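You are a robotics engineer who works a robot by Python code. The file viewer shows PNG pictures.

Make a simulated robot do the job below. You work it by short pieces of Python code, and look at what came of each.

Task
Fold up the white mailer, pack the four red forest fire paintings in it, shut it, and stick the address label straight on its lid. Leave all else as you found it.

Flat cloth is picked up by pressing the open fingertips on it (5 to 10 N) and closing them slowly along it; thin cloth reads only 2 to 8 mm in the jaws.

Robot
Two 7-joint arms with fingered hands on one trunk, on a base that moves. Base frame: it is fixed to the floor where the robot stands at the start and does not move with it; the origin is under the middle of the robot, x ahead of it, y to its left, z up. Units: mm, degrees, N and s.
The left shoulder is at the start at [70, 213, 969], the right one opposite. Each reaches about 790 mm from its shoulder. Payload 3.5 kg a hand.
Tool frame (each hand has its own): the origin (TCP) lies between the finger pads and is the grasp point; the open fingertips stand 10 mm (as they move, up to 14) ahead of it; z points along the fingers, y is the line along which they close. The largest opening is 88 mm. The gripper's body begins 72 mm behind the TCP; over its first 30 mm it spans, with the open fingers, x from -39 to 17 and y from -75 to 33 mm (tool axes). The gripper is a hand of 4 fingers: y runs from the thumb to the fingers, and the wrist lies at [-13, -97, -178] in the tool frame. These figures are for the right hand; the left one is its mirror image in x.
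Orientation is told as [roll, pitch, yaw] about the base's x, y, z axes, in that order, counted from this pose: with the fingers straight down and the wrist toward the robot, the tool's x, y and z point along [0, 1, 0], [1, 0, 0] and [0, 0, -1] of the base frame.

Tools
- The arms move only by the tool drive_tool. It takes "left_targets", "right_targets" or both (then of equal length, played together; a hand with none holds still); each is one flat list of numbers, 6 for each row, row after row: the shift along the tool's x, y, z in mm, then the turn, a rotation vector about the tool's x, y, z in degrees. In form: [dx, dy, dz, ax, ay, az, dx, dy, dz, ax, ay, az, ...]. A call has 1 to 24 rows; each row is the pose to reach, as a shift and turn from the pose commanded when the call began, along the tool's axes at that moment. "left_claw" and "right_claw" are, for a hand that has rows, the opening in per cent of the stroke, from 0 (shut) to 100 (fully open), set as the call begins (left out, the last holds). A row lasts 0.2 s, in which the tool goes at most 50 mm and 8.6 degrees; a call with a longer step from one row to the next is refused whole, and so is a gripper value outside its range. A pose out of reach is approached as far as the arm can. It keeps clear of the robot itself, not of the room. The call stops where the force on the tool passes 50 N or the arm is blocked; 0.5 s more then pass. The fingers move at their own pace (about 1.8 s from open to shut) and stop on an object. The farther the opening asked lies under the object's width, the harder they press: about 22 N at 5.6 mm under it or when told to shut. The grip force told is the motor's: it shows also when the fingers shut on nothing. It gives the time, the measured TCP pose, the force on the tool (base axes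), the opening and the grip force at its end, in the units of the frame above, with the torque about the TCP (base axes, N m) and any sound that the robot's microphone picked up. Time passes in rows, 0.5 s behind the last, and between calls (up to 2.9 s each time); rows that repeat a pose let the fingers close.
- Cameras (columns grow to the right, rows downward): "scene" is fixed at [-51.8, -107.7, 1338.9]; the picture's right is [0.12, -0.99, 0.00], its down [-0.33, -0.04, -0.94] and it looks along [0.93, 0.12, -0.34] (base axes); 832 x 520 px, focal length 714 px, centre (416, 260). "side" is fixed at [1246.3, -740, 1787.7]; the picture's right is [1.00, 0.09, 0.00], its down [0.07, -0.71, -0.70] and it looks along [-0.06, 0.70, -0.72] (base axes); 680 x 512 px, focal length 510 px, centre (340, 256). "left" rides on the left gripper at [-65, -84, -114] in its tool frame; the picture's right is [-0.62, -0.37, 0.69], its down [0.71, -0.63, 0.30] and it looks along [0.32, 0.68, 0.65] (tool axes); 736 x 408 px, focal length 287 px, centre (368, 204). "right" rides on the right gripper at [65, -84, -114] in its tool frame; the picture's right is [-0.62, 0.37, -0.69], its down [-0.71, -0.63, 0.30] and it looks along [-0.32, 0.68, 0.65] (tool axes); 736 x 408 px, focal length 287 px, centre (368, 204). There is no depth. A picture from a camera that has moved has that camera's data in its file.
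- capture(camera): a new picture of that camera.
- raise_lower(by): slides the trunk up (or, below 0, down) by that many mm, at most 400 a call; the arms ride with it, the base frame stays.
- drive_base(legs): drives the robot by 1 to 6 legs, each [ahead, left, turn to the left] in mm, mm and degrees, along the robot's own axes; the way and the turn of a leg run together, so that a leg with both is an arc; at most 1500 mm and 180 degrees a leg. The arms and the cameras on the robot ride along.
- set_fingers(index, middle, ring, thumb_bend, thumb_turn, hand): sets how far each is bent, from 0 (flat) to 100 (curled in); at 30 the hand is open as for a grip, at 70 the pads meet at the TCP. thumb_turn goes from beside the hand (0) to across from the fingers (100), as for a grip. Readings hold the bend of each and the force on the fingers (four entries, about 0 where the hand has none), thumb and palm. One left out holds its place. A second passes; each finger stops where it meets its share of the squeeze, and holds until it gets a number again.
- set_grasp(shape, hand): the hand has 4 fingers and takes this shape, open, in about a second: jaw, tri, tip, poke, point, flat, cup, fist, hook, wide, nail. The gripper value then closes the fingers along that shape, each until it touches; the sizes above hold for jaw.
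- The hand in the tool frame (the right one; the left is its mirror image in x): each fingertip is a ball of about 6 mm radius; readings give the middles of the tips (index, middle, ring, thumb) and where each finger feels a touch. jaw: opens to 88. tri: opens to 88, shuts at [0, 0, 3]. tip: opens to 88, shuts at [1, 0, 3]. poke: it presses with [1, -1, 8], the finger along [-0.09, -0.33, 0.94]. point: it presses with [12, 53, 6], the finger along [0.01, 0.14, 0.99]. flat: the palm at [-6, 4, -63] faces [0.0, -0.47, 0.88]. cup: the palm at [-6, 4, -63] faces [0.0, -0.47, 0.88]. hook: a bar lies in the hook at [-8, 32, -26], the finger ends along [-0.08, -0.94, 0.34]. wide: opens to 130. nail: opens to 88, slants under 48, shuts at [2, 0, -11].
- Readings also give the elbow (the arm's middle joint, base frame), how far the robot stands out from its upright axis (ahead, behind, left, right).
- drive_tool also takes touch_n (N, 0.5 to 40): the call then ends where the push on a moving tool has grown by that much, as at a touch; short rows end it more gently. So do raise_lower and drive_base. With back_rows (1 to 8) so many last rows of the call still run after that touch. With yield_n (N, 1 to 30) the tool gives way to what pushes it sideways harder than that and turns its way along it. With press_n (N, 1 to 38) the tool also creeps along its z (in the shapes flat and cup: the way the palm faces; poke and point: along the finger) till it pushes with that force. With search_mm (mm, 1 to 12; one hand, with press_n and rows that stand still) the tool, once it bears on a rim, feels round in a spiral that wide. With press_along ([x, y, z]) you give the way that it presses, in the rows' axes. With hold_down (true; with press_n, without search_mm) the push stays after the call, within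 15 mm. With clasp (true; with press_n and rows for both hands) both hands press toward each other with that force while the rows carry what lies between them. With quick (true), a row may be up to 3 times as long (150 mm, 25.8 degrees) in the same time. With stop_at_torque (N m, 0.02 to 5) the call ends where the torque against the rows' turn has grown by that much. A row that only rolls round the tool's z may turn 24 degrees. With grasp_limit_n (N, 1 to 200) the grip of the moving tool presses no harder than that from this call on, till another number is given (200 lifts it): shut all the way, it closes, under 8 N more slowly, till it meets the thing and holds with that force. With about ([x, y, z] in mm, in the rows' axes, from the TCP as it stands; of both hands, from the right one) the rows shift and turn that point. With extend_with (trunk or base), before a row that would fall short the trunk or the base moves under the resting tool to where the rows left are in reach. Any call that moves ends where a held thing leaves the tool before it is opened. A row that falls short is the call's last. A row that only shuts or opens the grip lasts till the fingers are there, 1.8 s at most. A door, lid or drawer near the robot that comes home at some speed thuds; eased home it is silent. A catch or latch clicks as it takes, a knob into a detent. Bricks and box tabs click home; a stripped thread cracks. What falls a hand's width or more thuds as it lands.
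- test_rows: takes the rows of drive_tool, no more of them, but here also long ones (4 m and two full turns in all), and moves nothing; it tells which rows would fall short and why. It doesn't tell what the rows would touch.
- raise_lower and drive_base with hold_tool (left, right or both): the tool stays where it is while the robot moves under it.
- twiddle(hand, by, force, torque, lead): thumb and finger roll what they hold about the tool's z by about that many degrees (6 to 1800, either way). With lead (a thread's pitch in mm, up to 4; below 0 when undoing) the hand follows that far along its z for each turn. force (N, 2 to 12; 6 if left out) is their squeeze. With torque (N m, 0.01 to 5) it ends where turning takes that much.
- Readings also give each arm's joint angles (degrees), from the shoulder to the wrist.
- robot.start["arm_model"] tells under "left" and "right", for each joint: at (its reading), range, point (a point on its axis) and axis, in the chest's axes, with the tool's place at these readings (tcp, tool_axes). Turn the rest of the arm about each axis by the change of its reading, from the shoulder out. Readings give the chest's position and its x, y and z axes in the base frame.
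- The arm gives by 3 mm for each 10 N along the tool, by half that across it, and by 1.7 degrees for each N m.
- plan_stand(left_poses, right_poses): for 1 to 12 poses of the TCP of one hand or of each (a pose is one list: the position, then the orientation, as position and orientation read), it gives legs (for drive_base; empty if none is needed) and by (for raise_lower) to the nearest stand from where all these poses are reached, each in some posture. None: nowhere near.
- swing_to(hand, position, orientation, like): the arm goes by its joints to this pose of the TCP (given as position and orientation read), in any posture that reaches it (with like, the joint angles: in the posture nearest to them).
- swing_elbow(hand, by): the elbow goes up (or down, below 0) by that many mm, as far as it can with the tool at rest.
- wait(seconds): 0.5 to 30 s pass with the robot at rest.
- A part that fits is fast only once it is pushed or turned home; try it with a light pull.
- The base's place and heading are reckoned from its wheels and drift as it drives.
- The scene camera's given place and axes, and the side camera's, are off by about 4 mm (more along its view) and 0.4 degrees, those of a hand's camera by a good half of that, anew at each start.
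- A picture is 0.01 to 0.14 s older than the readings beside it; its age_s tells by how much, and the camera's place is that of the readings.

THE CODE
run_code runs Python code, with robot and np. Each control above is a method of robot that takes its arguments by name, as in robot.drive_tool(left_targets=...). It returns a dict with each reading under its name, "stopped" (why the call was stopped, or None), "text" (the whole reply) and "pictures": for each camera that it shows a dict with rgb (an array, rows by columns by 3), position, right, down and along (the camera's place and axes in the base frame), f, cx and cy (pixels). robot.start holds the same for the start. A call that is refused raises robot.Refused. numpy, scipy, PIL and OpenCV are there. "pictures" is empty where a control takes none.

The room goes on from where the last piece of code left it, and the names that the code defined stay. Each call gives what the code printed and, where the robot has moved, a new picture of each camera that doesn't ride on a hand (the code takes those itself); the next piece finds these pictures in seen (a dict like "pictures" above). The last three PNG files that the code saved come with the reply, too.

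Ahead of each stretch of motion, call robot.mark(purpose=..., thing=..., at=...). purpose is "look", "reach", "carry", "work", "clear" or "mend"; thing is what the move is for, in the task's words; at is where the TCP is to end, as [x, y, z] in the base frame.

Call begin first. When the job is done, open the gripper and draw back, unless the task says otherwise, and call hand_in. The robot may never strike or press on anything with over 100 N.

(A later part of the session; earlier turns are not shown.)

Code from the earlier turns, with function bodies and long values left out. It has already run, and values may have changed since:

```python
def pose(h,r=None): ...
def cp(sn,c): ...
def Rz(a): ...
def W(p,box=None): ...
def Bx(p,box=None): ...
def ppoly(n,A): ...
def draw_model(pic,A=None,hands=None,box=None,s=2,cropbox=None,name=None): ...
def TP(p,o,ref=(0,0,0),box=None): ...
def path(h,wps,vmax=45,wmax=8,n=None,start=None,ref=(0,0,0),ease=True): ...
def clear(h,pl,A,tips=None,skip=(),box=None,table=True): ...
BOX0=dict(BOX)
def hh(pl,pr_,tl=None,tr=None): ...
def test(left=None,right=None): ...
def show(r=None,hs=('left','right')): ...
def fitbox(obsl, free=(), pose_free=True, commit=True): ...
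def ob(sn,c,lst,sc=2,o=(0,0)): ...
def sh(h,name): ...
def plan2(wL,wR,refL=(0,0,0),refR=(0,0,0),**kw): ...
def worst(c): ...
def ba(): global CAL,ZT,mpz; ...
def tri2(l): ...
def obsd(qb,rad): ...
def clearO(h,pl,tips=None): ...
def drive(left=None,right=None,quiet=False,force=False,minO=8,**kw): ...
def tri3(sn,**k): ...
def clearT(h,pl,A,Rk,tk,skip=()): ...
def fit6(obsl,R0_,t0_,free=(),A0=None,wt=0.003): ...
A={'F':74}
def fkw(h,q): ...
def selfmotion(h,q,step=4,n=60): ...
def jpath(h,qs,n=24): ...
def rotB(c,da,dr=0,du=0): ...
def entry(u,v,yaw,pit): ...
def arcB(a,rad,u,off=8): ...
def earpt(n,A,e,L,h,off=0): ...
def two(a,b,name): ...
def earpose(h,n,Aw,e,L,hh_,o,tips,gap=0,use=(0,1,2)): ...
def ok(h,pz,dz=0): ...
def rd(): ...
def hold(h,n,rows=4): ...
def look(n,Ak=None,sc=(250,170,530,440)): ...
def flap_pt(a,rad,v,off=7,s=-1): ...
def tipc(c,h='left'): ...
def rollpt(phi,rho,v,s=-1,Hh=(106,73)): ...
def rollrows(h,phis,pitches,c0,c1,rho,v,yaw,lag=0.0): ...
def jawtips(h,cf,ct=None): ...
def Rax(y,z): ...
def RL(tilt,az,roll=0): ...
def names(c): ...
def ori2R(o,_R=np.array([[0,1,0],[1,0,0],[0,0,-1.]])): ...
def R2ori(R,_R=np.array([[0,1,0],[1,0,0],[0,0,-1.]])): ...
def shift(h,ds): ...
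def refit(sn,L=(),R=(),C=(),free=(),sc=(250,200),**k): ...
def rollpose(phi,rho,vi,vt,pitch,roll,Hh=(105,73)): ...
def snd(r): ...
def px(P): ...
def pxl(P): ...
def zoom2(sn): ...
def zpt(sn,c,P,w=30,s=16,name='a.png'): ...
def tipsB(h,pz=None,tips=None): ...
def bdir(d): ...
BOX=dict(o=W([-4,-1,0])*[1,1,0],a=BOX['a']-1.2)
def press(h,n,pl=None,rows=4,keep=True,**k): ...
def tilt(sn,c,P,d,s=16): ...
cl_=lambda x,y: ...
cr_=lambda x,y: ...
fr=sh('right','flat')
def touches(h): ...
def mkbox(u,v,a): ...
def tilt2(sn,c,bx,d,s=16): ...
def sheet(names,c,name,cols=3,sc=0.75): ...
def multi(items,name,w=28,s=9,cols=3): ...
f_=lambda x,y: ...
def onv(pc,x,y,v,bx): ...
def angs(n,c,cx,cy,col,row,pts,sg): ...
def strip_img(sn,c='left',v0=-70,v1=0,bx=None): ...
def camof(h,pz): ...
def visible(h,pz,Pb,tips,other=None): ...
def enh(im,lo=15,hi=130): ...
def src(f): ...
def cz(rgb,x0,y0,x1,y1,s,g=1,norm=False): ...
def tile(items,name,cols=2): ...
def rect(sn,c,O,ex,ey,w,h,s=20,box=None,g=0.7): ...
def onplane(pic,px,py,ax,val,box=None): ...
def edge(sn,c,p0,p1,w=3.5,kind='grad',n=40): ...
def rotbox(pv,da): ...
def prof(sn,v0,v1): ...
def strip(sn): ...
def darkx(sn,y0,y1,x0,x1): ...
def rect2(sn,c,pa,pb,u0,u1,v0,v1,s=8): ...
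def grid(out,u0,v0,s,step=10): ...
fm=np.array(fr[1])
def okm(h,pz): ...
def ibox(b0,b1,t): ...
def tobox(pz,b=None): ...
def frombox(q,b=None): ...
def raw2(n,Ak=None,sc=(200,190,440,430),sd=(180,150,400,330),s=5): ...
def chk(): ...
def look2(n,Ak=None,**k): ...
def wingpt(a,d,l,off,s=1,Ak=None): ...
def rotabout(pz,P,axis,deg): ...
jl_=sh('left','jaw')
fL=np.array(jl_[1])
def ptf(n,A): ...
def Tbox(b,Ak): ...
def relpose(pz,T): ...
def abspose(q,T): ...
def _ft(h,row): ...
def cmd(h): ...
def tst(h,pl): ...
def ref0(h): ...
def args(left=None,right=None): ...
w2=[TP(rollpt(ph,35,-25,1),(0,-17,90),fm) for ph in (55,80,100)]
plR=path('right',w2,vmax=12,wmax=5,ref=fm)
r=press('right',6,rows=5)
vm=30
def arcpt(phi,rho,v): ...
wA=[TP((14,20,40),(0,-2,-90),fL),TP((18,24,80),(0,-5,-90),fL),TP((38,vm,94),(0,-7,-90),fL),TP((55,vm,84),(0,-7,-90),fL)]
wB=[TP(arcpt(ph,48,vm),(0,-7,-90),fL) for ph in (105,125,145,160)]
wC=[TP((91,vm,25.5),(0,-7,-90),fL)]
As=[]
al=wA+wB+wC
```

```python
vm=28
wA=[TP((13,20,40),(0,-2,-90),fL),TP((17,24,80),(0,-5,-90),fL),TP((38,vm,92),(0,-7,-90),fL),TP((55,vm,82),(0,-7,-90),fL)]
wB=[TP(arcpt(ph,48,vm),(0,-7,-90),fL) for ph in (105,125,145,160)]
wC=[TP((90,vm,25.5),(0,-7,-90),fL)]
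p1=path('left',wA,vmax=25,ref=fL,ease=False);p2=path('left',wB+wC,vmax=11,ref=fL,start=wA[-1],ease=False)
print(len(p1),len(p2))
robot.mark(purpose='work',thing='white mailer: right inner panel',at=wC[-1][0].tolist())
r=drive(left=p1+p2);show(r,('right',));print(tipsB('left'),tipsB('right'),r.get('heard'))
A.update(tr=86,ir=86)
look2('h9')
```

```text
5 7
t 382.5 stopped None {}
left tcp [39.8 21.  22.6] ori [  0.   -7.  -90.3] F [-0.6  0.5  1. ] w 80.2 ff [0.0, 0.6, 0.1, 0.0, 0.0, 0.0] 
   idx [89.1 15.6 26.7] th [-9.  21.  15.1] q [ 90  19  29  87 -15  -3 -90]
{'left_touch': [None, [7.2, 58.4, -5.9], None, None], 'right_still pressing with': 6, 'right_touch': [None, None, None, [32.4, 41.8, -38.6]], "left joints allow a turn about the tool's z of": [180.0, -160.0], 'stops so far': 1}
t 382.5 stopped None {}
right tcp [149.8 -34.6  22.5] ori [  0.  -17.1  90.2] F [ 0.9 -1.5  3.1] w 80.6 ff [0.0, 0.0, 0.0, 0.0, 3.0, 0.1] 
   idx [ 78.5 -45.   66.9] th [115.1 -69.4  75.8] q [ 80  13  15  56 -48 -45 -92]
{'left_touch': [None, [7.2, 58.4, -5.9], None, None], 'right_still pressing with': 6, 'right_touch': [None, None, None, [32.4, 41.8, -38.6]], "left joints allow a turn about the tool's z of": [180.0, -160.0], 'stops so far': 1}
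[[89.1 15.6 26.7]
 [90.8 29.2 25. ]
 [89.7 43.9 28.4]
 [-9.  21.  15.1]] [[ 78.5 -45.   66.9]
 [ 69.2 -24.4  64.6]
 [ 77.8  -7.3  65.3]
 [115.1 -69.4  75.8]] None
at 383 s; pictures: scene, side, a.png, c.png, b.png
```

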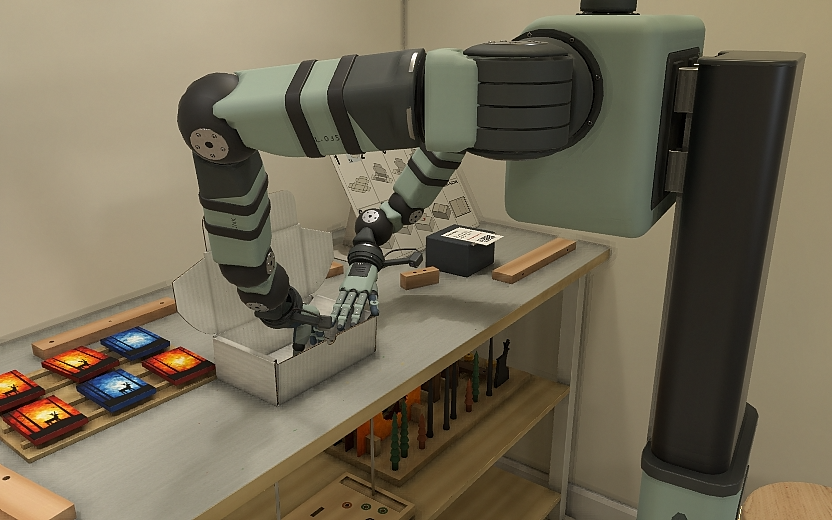

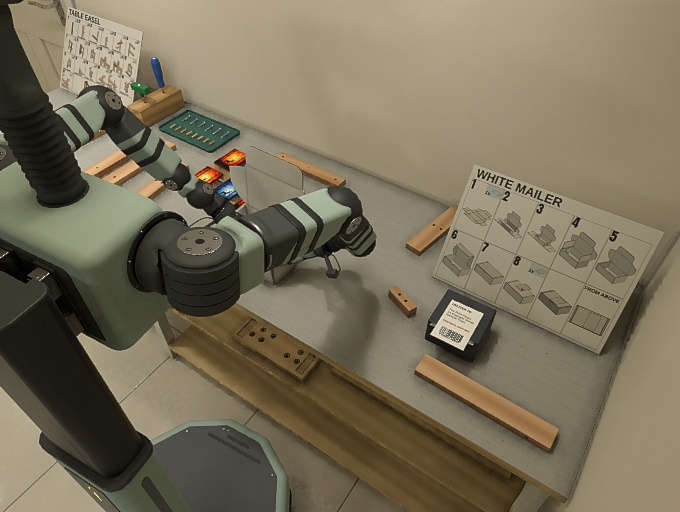

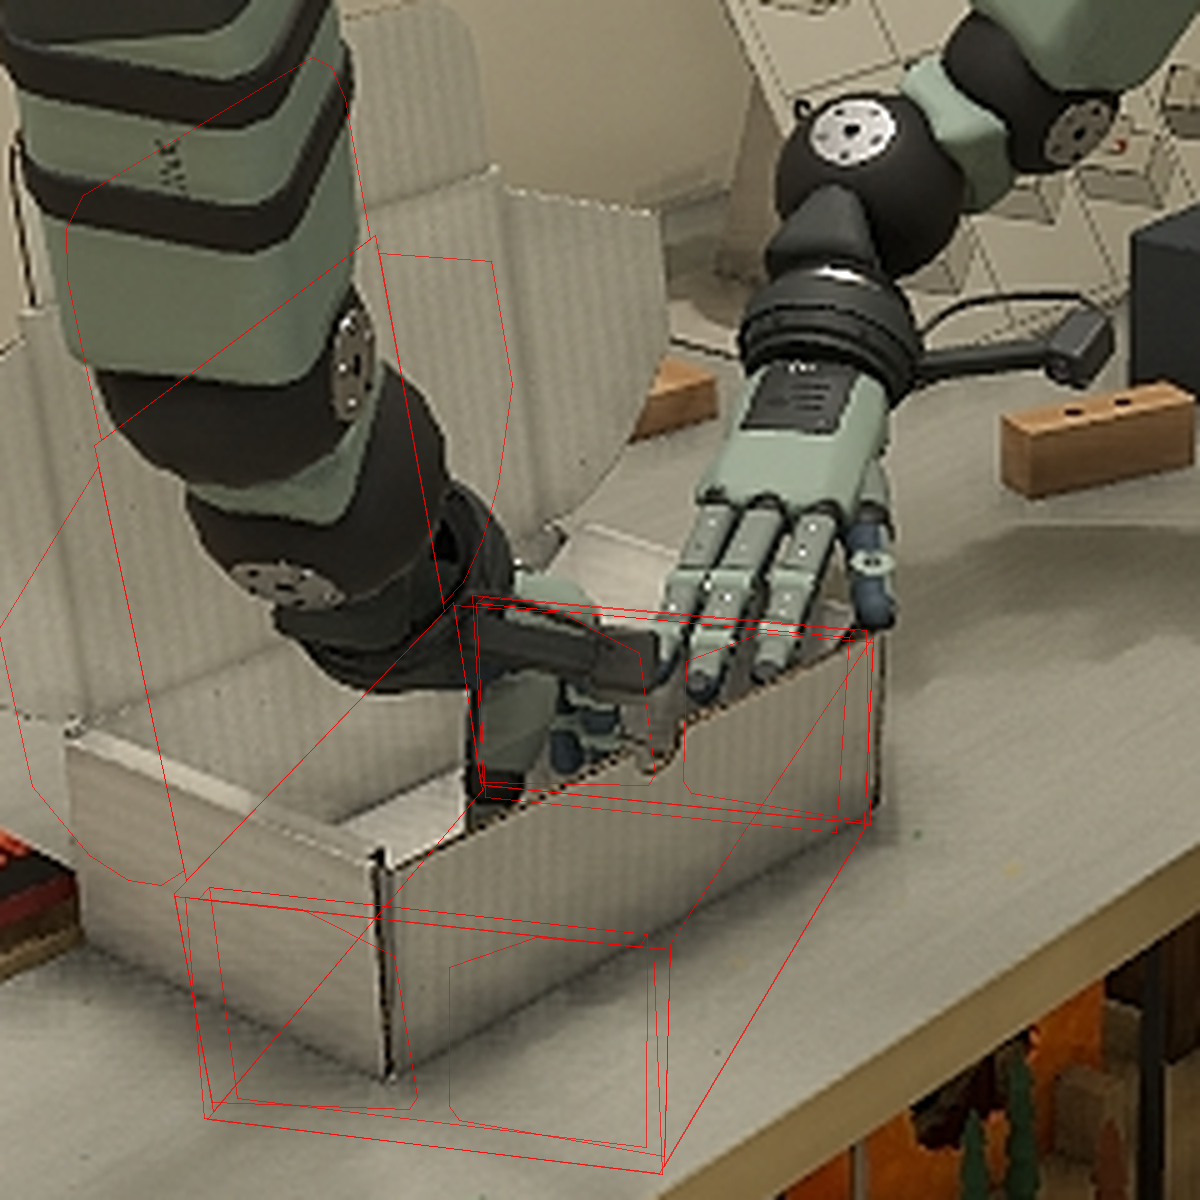

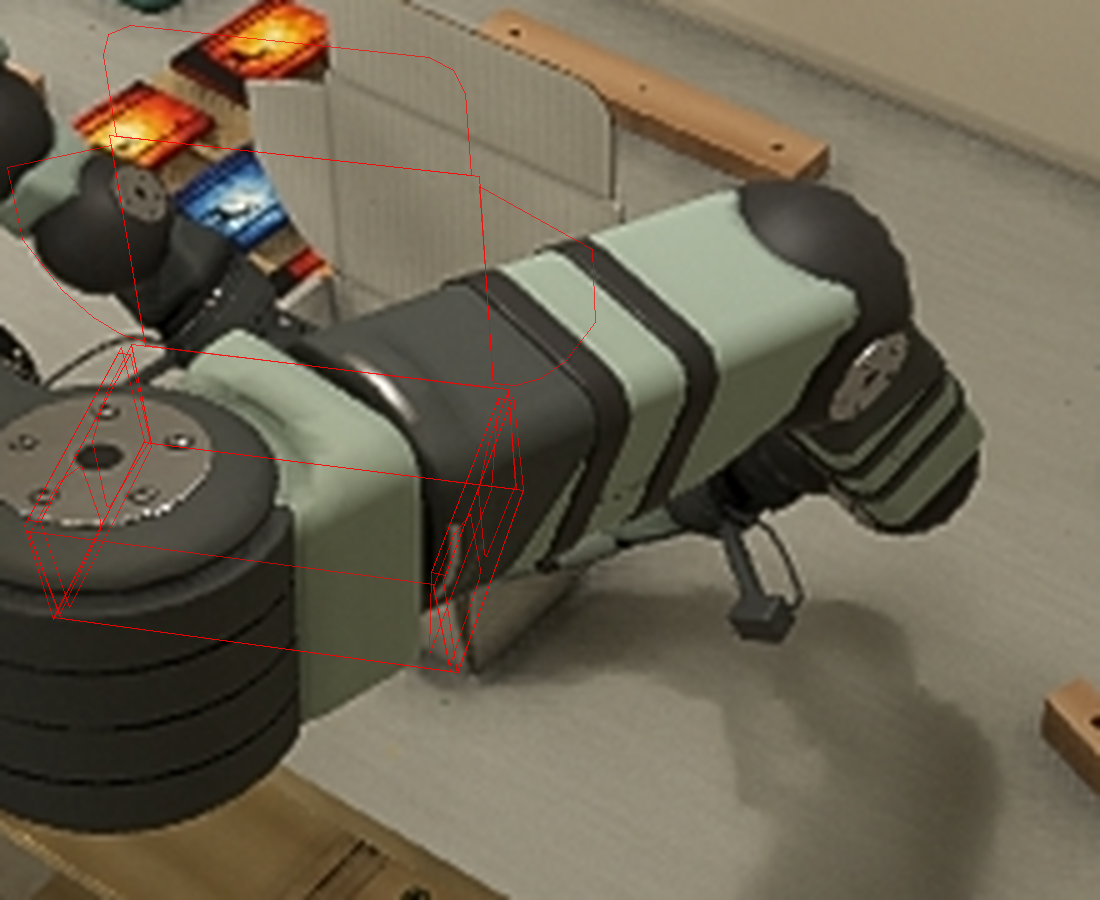

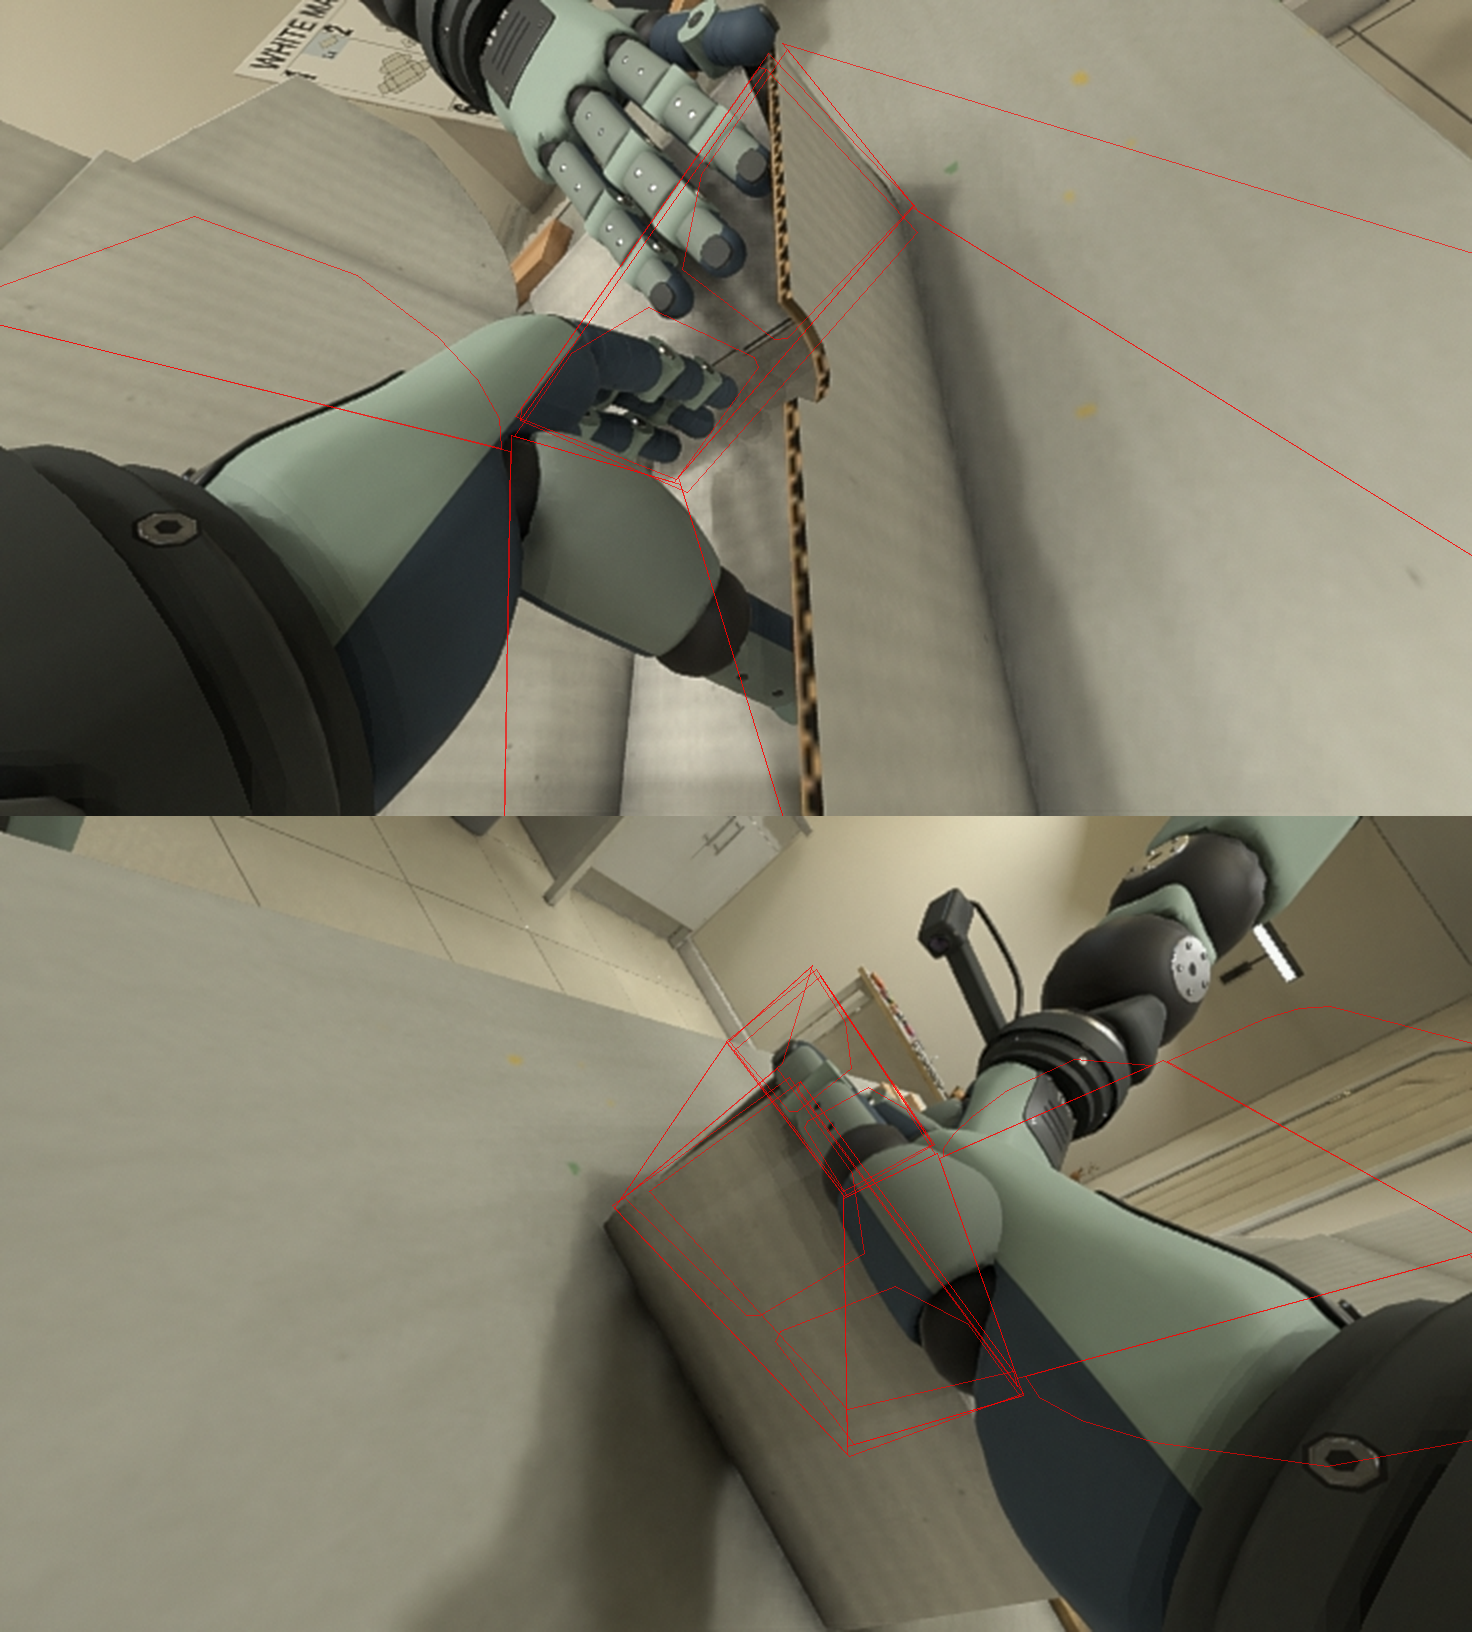

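```python
BOXold=dict(BOX)
o=ob('h9','scene',[('base',-109,-67,388,1080),('base',109,-67,878,805),('base',-109,67,84,948),('lid',97,266,498,172),('wr',158,238,660,212),('F',-105,-137,385,870),('lid',-97,266,22,312)],5,(200,190))
o+=ob('h9','side',[('tuck',93,266,612,198),('wl',-158,238,248,82),('base',109,-67,473,672)],5,(180,150))
o+=ob('h9','left',[('F',105,-137,770,55)],2)
o+=ob('h9','right',[('base',109,-67,606,1223-816)],2)
BOX['a']-=30;BOX['o']=W((109,-67,0),BOXold)*[1,1,0]-Rz(BOX['a'])@np.array([109,-67,0.])
fitbox(o,free=('B','wl','wr'))
raw2('h9',A,sc=(100,170,400,430),sd=(170,120,400,330),s=5);two(draw_model(cp('h9','left'),A,s=2),draw_model(cp('h9','right'),A,s=2),'b.png');show()
print(tipsB('left'),tipsB('right'));print(Bx(W(ppoly('base',A)),BOX0))
```

```text
box in BOX0 [-174.9   62.7    0. ] -4.62 {'B': np.float64(85.6), 'wl': np.float64(-0.8), 'wr': np.float64(15.0)} res [-0.7 -0.2 -1.   0.9  0.7 -1.1 -0.4  0.2 -0.2  0.9  0.7 -1.4 -0.   1.3  0.2  1.2 -0.2 -0.5  0.3  0.2 -3.  -1.6  0.9 -0.7]
t 382.5 stopped None {}
left tcp [  1.3 -20.8  22.6] ori [ -0.   -7.  -65.2] F [-0.7  0.2  1. ] w 80.2 ff [0.0, 0.6, 0.1, 0.0, 0.0, 0.0] 
   idx [48.1 -4.8 26.7] th [-43.  -41.4  15.1] q [ 90  19  29  87 -15  -3 -90]
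right tcp [124.5 -24.5  22.5] ori [  0.  -17.1 115.3] F [ 1.5 -1.   3.1] w 80.6 ff [0.0, 0.0, 0.0, 0.0, 3.0, 0.1] 
   idx [ 64.3 -64.2  66.9] th [107.7 -70.8  75.8] q [ 80  13  15  56 -48 -45 -92]
{'left_touch': [None, [7.2, 58.4, -5.9], None, None], 'right_still pressing with': 6, 'right_touch': [None, None, None, [32.4, 41.8, -38.6]], "left joints allow a turn about the tool's z of": [180.0, -160.0], 'stops so far': 1}
[[ 48.1  -4.8  26.7]
 [ 43.9   8.3  25. ]
 [ 36.7  21.1  28.4]
 [-43.  -41.4  15.1]] [[ 64.3 -64.2  66.9]
 [ 47.  -49.4  64.6]
 [ 47.6 -30.3  65.3]
 [107.7 -70.8  75.8]]
[[-289.     4.7    1. ]
 [ -71.7  -12.8    1. ]
 [ -60.9  120.7    1. ]
 [-278.2  138.3    1. ]]
at 383 s; pictures: a.png, c.png, b.png
```

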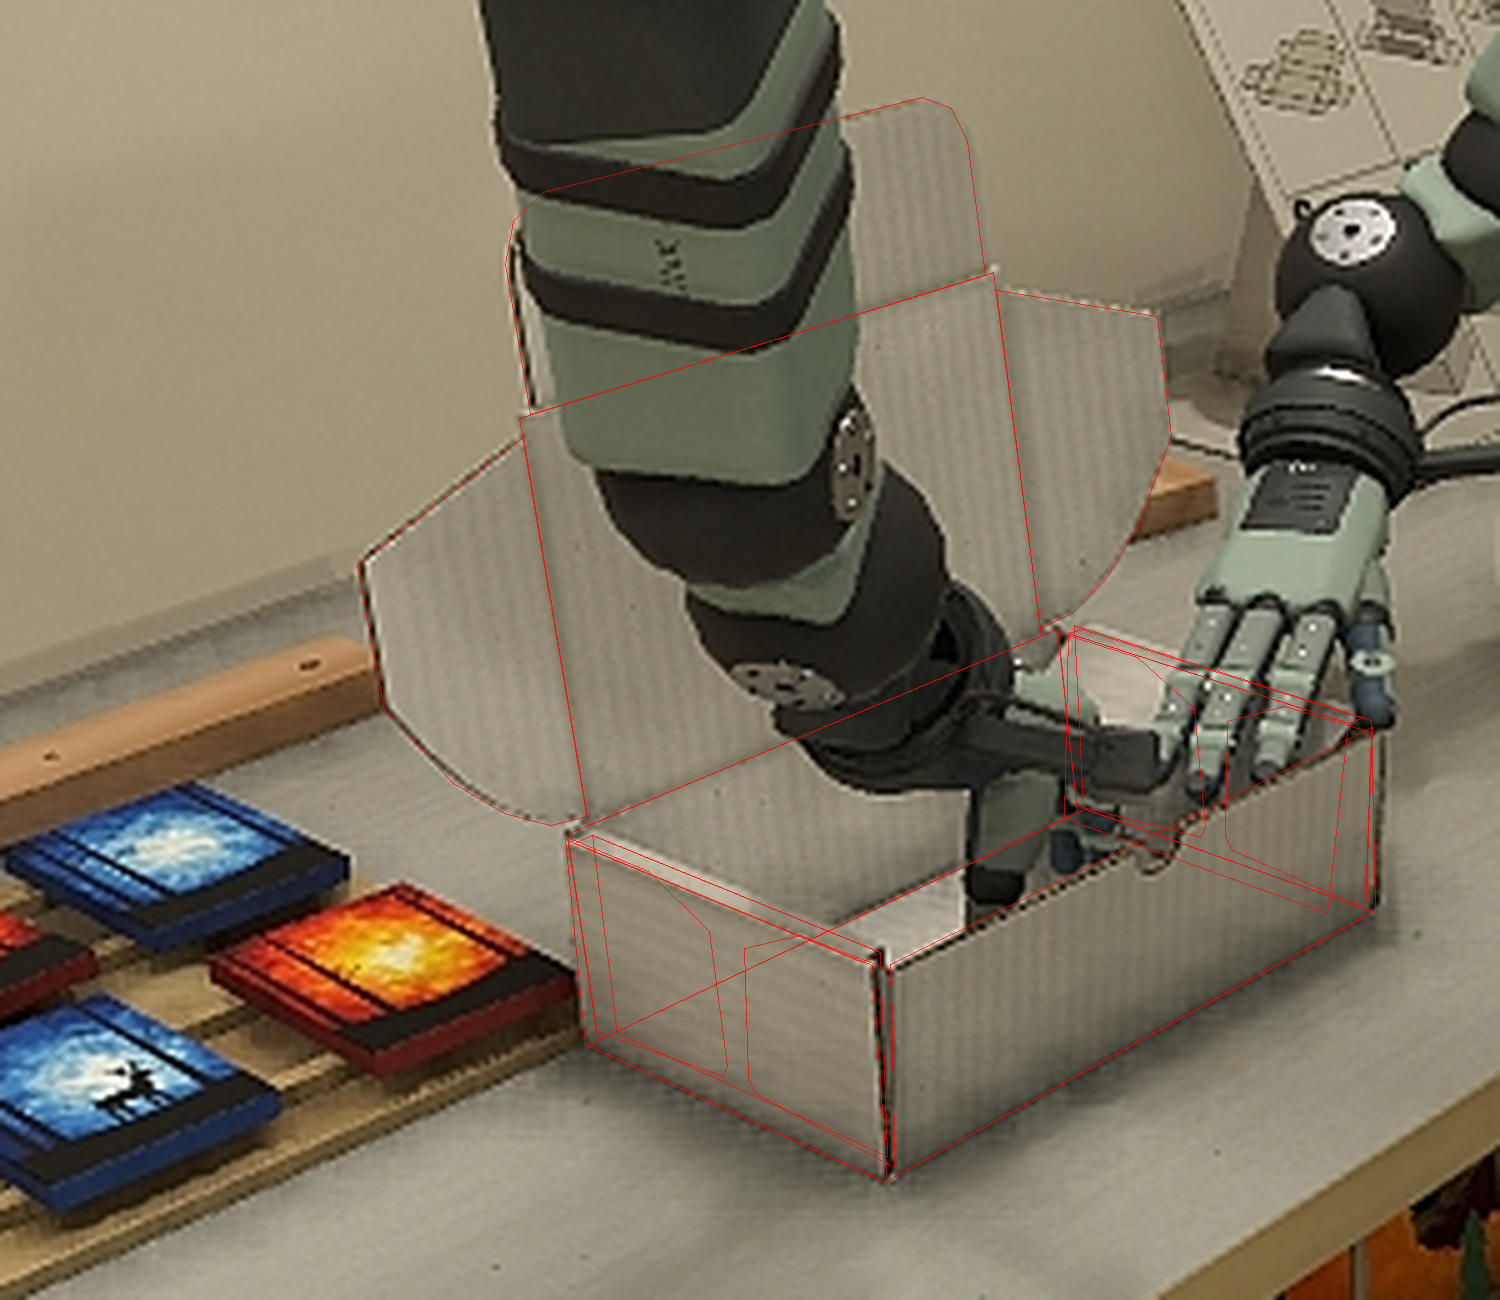

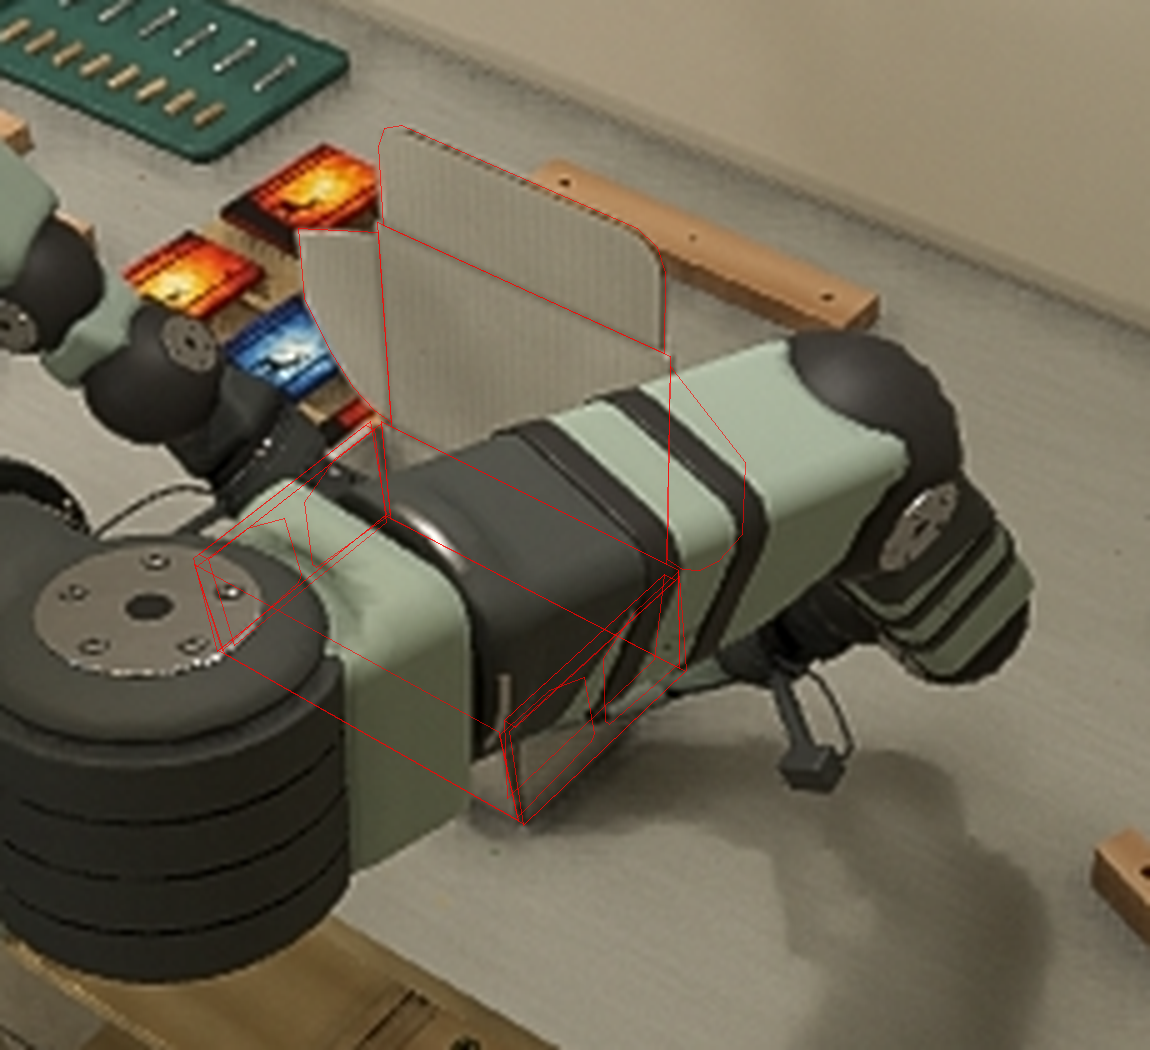

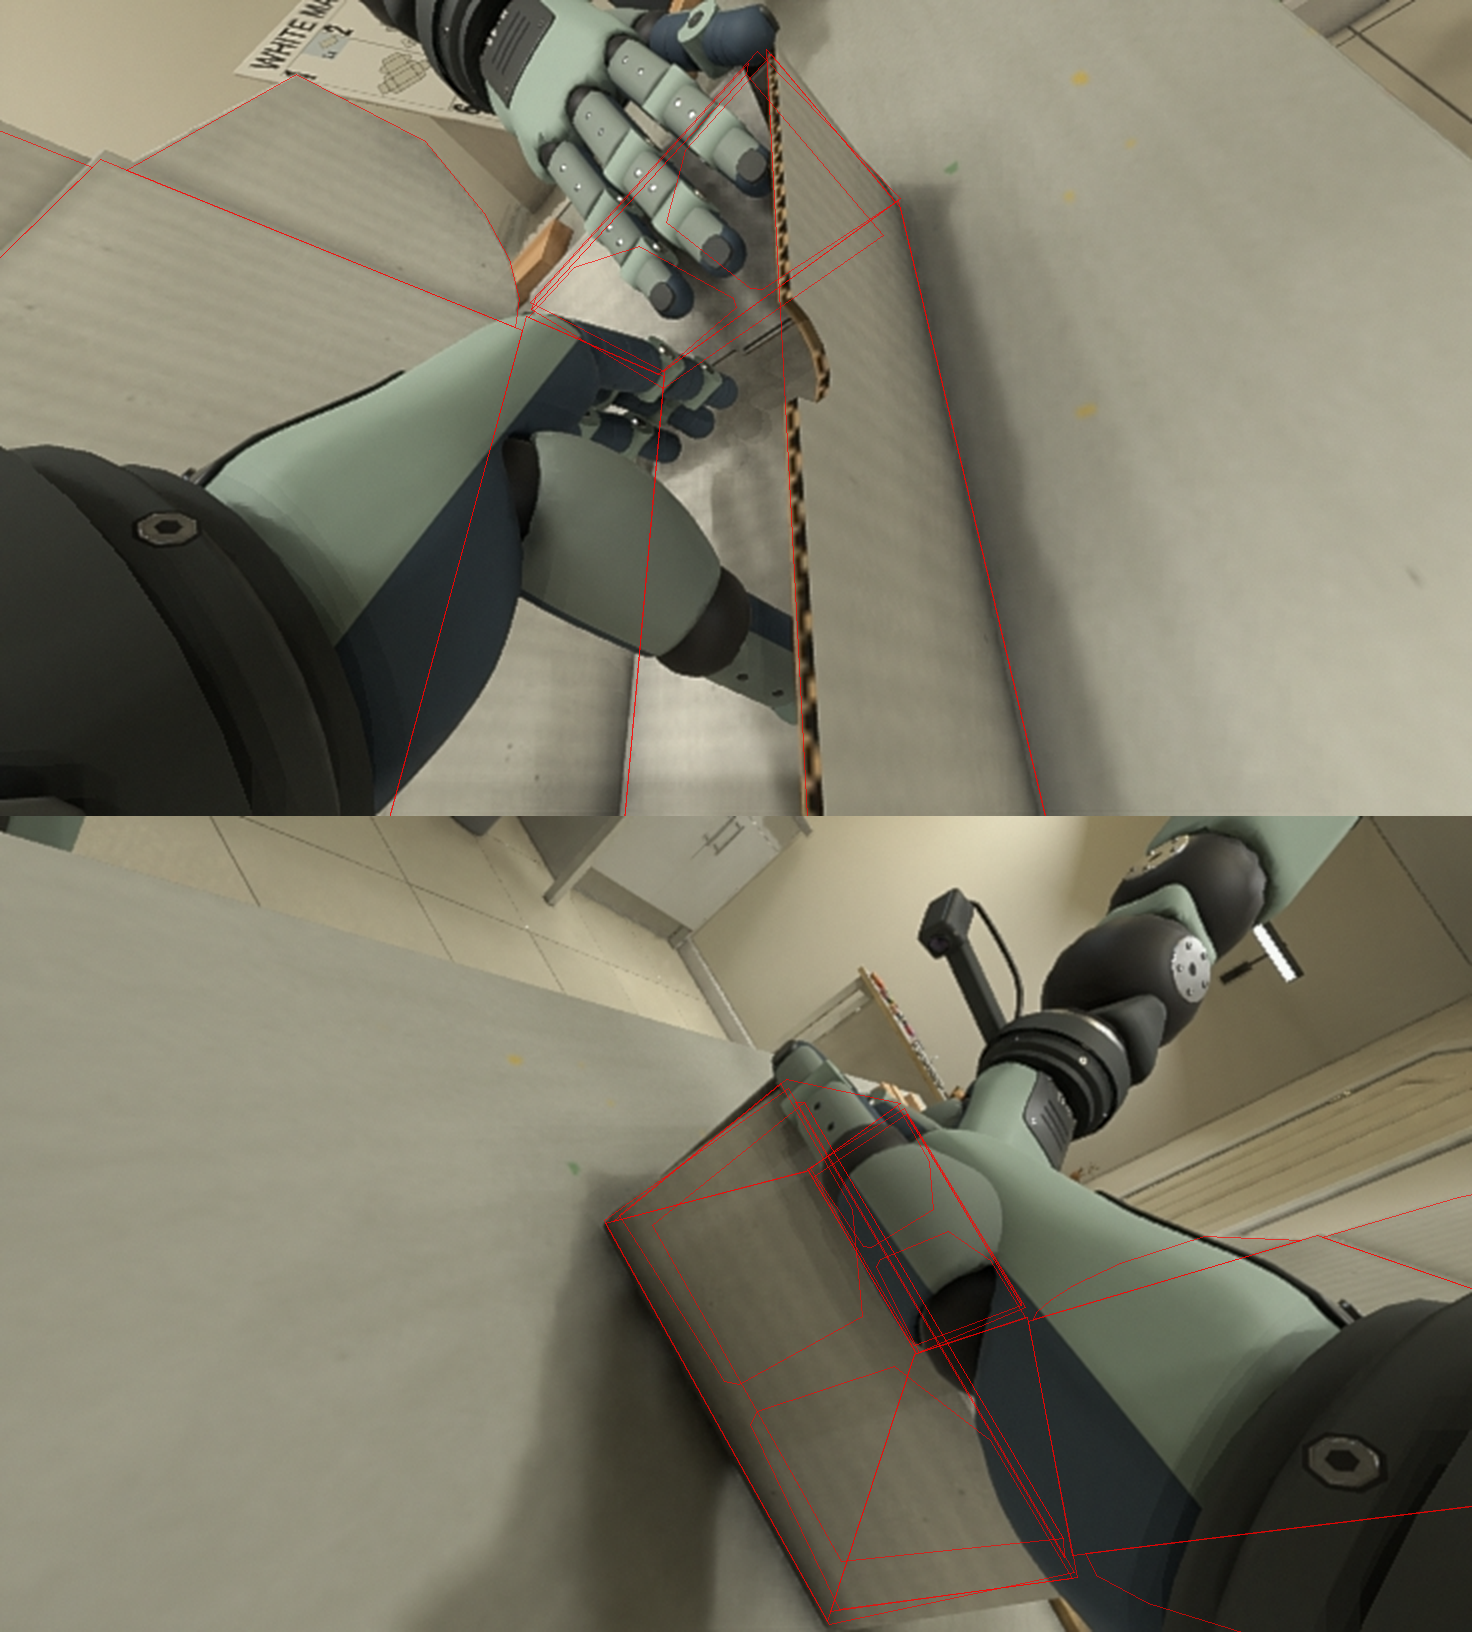

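```python
A['tr']=A['ir']=63
fitbox(ob('h9','left',[('ir',252.3,-22,738,349)],2)+ob('h9','scene',[('ir',185.6,64,577,531)],5,(200,190)),free=('tr','ir'),pose_free=False)
print(ppoly('ir',A))
two(draw_model(cp('h9','left'),A,s=4,cropbox=(230,0,450,260)),draw_model(cp('h9','scene'),A,s=8,cropbox=(280,270,390,370)),'b.png')
RP=TP((68,-19,80),(0,-17,90),fm)
print(tipsB('right',RP,fr),Bx(RP[0]+RP[1]@np.array([-9,60,-21.])),ok('right',RP))
for yw in (-90,-82,-75):
  for P_ in ((54,19,58),(94,19,24)):
    x=TP(P_,(0,-7,yw),jl_[0]);print(yw,tipsB('left',x,jl_).round().tolist(),ok('left',x),hh([x],[RP],tl=jl_,tr=fr),clear('left',[x],A,jl_,skip=('idx','mid','ring','idxT','midT','ringT')))
```

```text
box in BOX0 [-174.9   62.7    0. ] -4.62 {'tr': np.float64(50.9), 'ir': np.float64(75.1)} res [ 0.   0.2 -0.8 -1.4]
[[103.6 -64.   75.1]
 [ 49.7 -61.   35.9]
 [ 49.7  61.   35.9]
 [103.6  64.   75.1]]
[[ 77.2 -37.5  82.9]
 [ 68.  -19.   80. ]
 [ 75.4   0.2  82. ]
 [114.9 -62.8  90.9]] [ 97.  -18.9  76.8] ([90, 23, 13, 84, -41, -18, -96], 0, 43)
-90 [[54.0, 19.0, 58.0], [55.0, 32.0, 56.0], [55.0, 47.0, 60.0], [-45.0, 23.0, 46.0]] ([89, 10, 25, 62, -22, -37, -92], 0, 33) [(21, 'idx', 'ringT')] [(4, 'ring0', 'lid')]
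-90 [[94.0, 19.0, 24.0], [95.0, 32.0, 22.0], [95.0, 47.0, 26.0], [-5.0, 23.0, 12.0]] ([81, 4, 29, 54, -18, -37, -93], 0, 27) [(8, 'idx', 'ringT')] [(1, 'ring0', 'lid')]
-82 [[54.0, 19.0, 58.0], [53.0, 32.0, 56.0], [51.0, 47.0, 60.0], [-45.0, 9.0, 46.0]] ([91, 13, 27, 71, -19, -27, -91], 0, 36) [(21, 'idx', 'ringT')] [(20, 'ring0', 'lid')]
-82 [[94.0, 19.0, 24.0], [93.0, 32.0, 22.0], [91.0, 47.0, 26.0], [-5.0, 9.0, 12.0]] ([84, 8, 31, 64, -15, -26, -92], 0, 31) [(5, 'idx', 'ringT')] [(4, 'thT', 'base')]
-75 [[54.0, 19.0, 58.0], [51.0, 32.0, 56.0], [47.0, 46.0, 60.0], [-43.0, -3.0, 46.0]] ([93, 15, 28, 78, -16, -18, -90], 0, 38) [(20, 'idx', 'ringT')] [(27, 'palm', 'lid')]
-75 [[94.0, 19.0, 24.0], [91.0, 32.0, 22.0], [87.0, 46.0, 26.0], [-3.0, -3.0, 12.0]] ([85, 10, 33, 71, -12, -17, -91], 0, 33) [(2, 'idx', 'ringT')] [(4, 'thT', 'base')]
at 383 s; pictures: b.png
```

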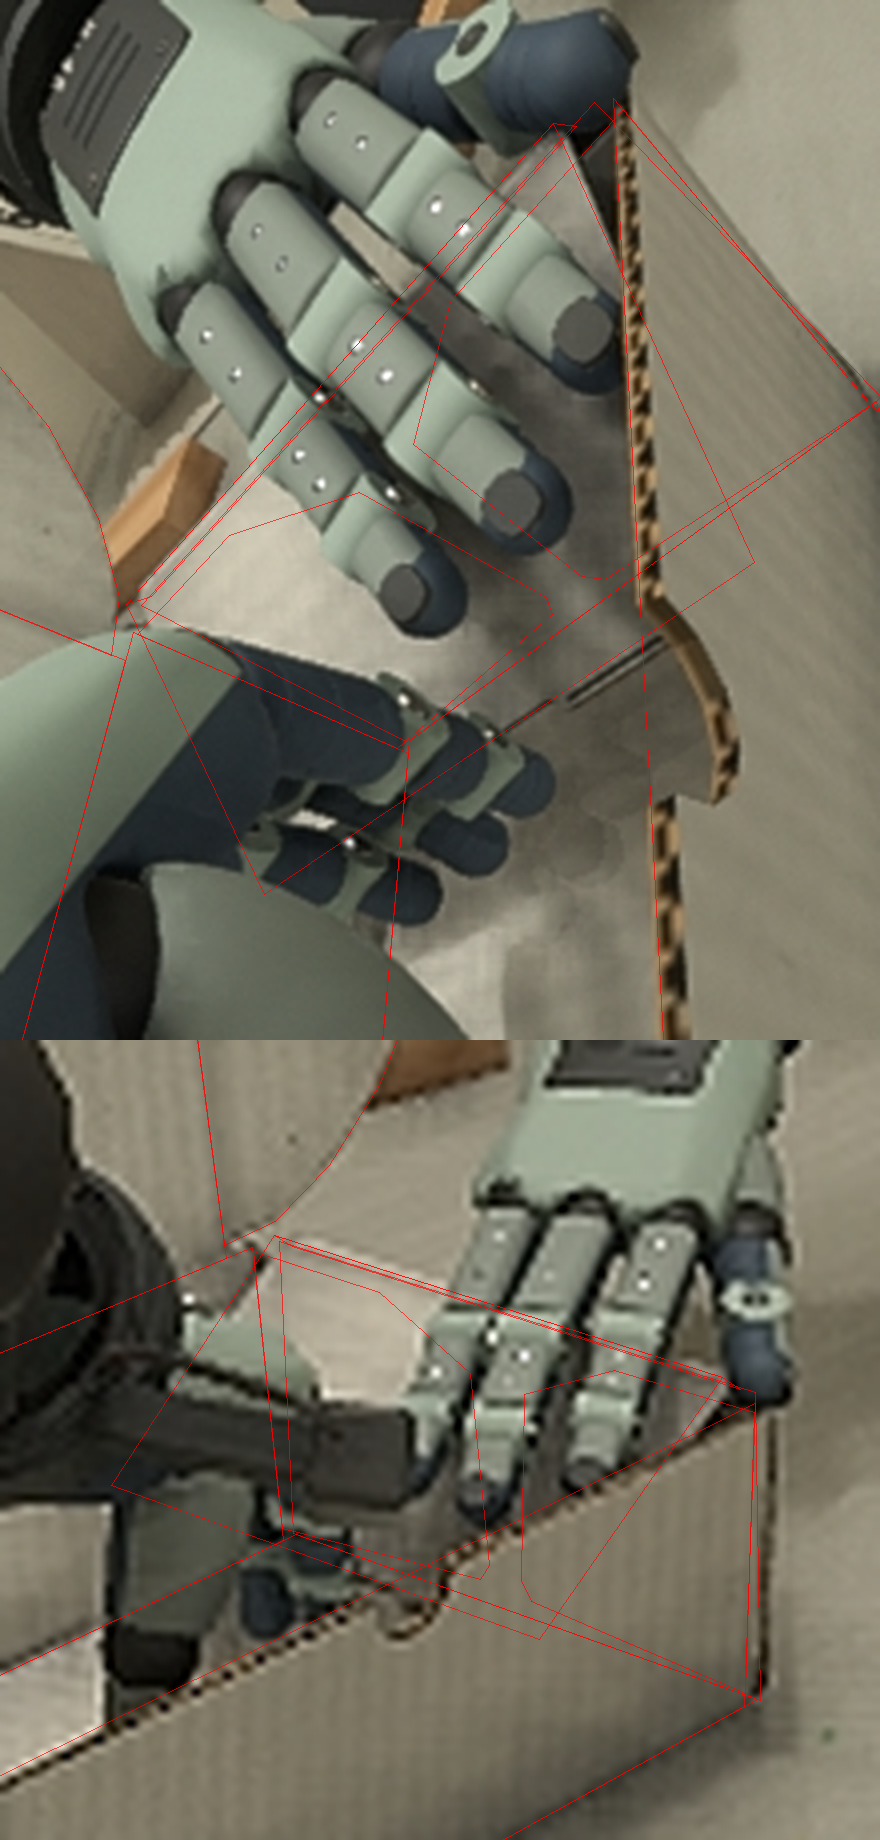

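```python
iL=np.array(jl_[0])
wL=[TP((40,-5,28),(0,-7,-65),iL),TP((36,2,45),(0,-7,-70),iL),TP((42,14,60),(0,-7,-79),iL),TP((55,20,60),(0,-7,-83),iL)]
pR=pose('right')
wR=[(pR[0]+[0,0,2],pR[1]),(pR[0]+[0,0,17],pR[1]),TP((64,-31,84),(0,-17,100),fm),TP((73,-19,77),(0,-17,90),fm)]
plL=path('left',wL,vmax=15,ref=iL,n=8);plR=[pR]+path('right',wR,vmax=15,ref=fm,n=7)
Ak=dict(A);Ak.update(tr=53,ir=63)
print(clear('left',plL,Ak,jl_));print(clear('right',plR,Ak,fr));print(hh(plL,plR,tl=jl_,tr=fr));test(plL,plR)
print(Bx(cmd('right')[0]),Bx(pR[0]))
```

```text
[(0, 'idx', 'ir'), (1, 'idx', 'ir'), (1, 'idxT', 'ir'), (2, 'idxT', 'ir'), (6, 'midT', 'ir'), (6, 'midT', 'ir'), (2, 'midT', 'ir'), (0, 'midT', 'ir')]
[(-3, 'thT', 'or'), (1, 'idxT', 'F'), (8, 'idxT', 'F'), (11, 'idxT', 'F'), (13, 'idx', 'tr'), (12, 'idx', 'tr'), (7, 'idx', 'tr'), (3, 'ring', 'ir')]
[(13, 'idx', 'ringT'), (18, 'idx', 'ringT'), (22, 'idx', 'ringT'), (26, 'idx', 'ringT'), (28, 'idx', 'ringT'), (28, 'idx', 'ringT'), (26, 'idx', 'ringT'), (23, 'idx', 'ringT')]
every row is in reach
[126.1 -23.5  18.3] [124.5 -24.5  22.5]
at 385 s; pictures: scene, side
```

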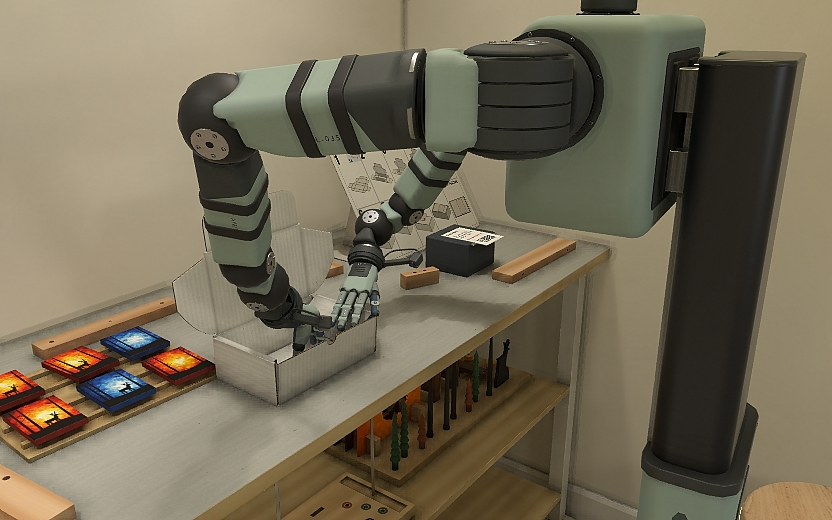

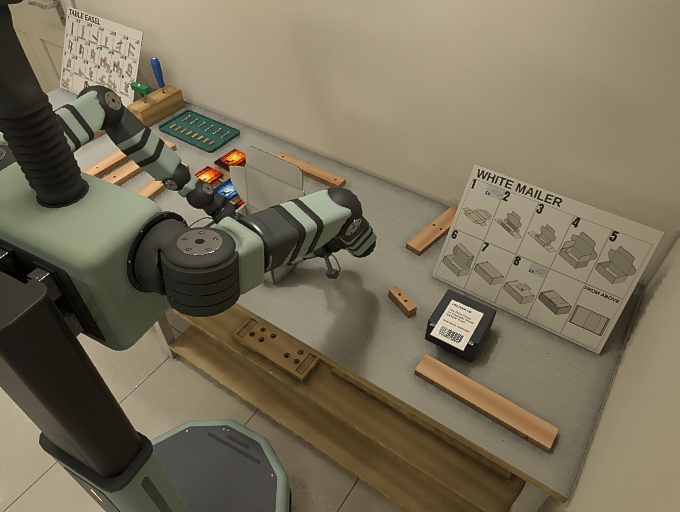

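```python
wL=[TP((35,-5,28),(0,-7,-65),iL),TP((28,2,45),(0,-7,-70),iL),TP((36,14,63),(0,-7,-79),iL),TP((53,20,65),(0,-7,-83),iL)]
plL=path('left',wL,vmax=15,ref=iL,n=8)
print(clear('left',plL,Ak,jl_))
robot.mark(purpose='mend',thing='white mailer: right wall',at=plR[-1][0].tolist())
r=drive(left=plL,right=plR)
if not r['stopped']:
    robot.mark(purpose='work',thing='white mailer: hold the right wall',at=W((153,-28,29)).tolist())
    r=press('right',8,rows=6);show(r,('right',));print(tipsB('right'))
A.update(tr=58,ir=60)
look2('h10',sc=(140,190,400,430),sd=(170,120,400,330))
```

```text
[(1, 'idx', 'ir'), (7, 'idx', 'ir'), (8, 'idxT', 'ir'), (9, 'idxT', 'ir'), (11, 'idxT', 'ir'), (11, 'midT', 'ir'), (8, 'midT', 'ir'), (5, 'midT', 'ir')]
t 387.5 stopped None {}
left tcp [ 5.2 17.5 60.3] ori [ -0.2  -6.9 -82.3] F [-0.2  0.6 -0.4] w 79.8 ff [0.0, 0.0, 0.0, 0.1, 0.1, 0.0] 
   idx [54.7 19.  64.3] th [-43.2  10.8  52.8] q [ 92  13  28  72 -17 -28 -92]
right tcp [152.6 -28.1  36.4] ori [  0.3 -17.2  90.1] F [0.3 0.2 0.3] w 80.6 ff [0.6, 0.4, 0.2, 0.0, 0.0, 0.1] 
   idx [ 81.4 -37.6  80.6] th [118.4 -63.   88.7] q [ 90  21   9  83 -46 -16 -93]
{'right_touch': [[5.2, 73.1, -24.0], [-8.7, 73.1, -24.6], None, None], "left joints allow a turn about the tool's z of": [60.0, -170.0], "right joints allow a turn about the tool's z of": [290.0, -130.0], 'stops so far': 1}
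t 389.2 stopped None {}
right tcp [150.8 -27.   32. ] ori [ -0.2 -17.9  90.3] F [-0.8 -1.2  6.5] w 0.0 ff [2.4, 3.6, 1.6, 0.0, 0.0, 0.1] 
   idx [ 80.2 -36.9  77. ] th [117.2 -61.2  84.2] q [ 89  21   9  81 -47 -17 -93]
{'left_mean force': [0.04, 0.14, -0.2], 'right_mean force': [-1.12, -0.16, 4.38], 'right_still pressing with': 8, 'right_touch': [[8.1, 73.1, -26.0], [-8.8, 74.0, -26.5], [-26.6, 71.9, -26.6], None], "right joints allow a turn about the tool's z of": [300.0, -120.0], 'stops so far': 1}
[[ 80.2 -36.9  77. ]
 [ 68.9 -17.9  77.8]
 [ 79.   -0.6  77.4]
 [117.2 -61.2  84.2]]
at 389 s; pictures: scene, side, a.png, c.png, b.png
```

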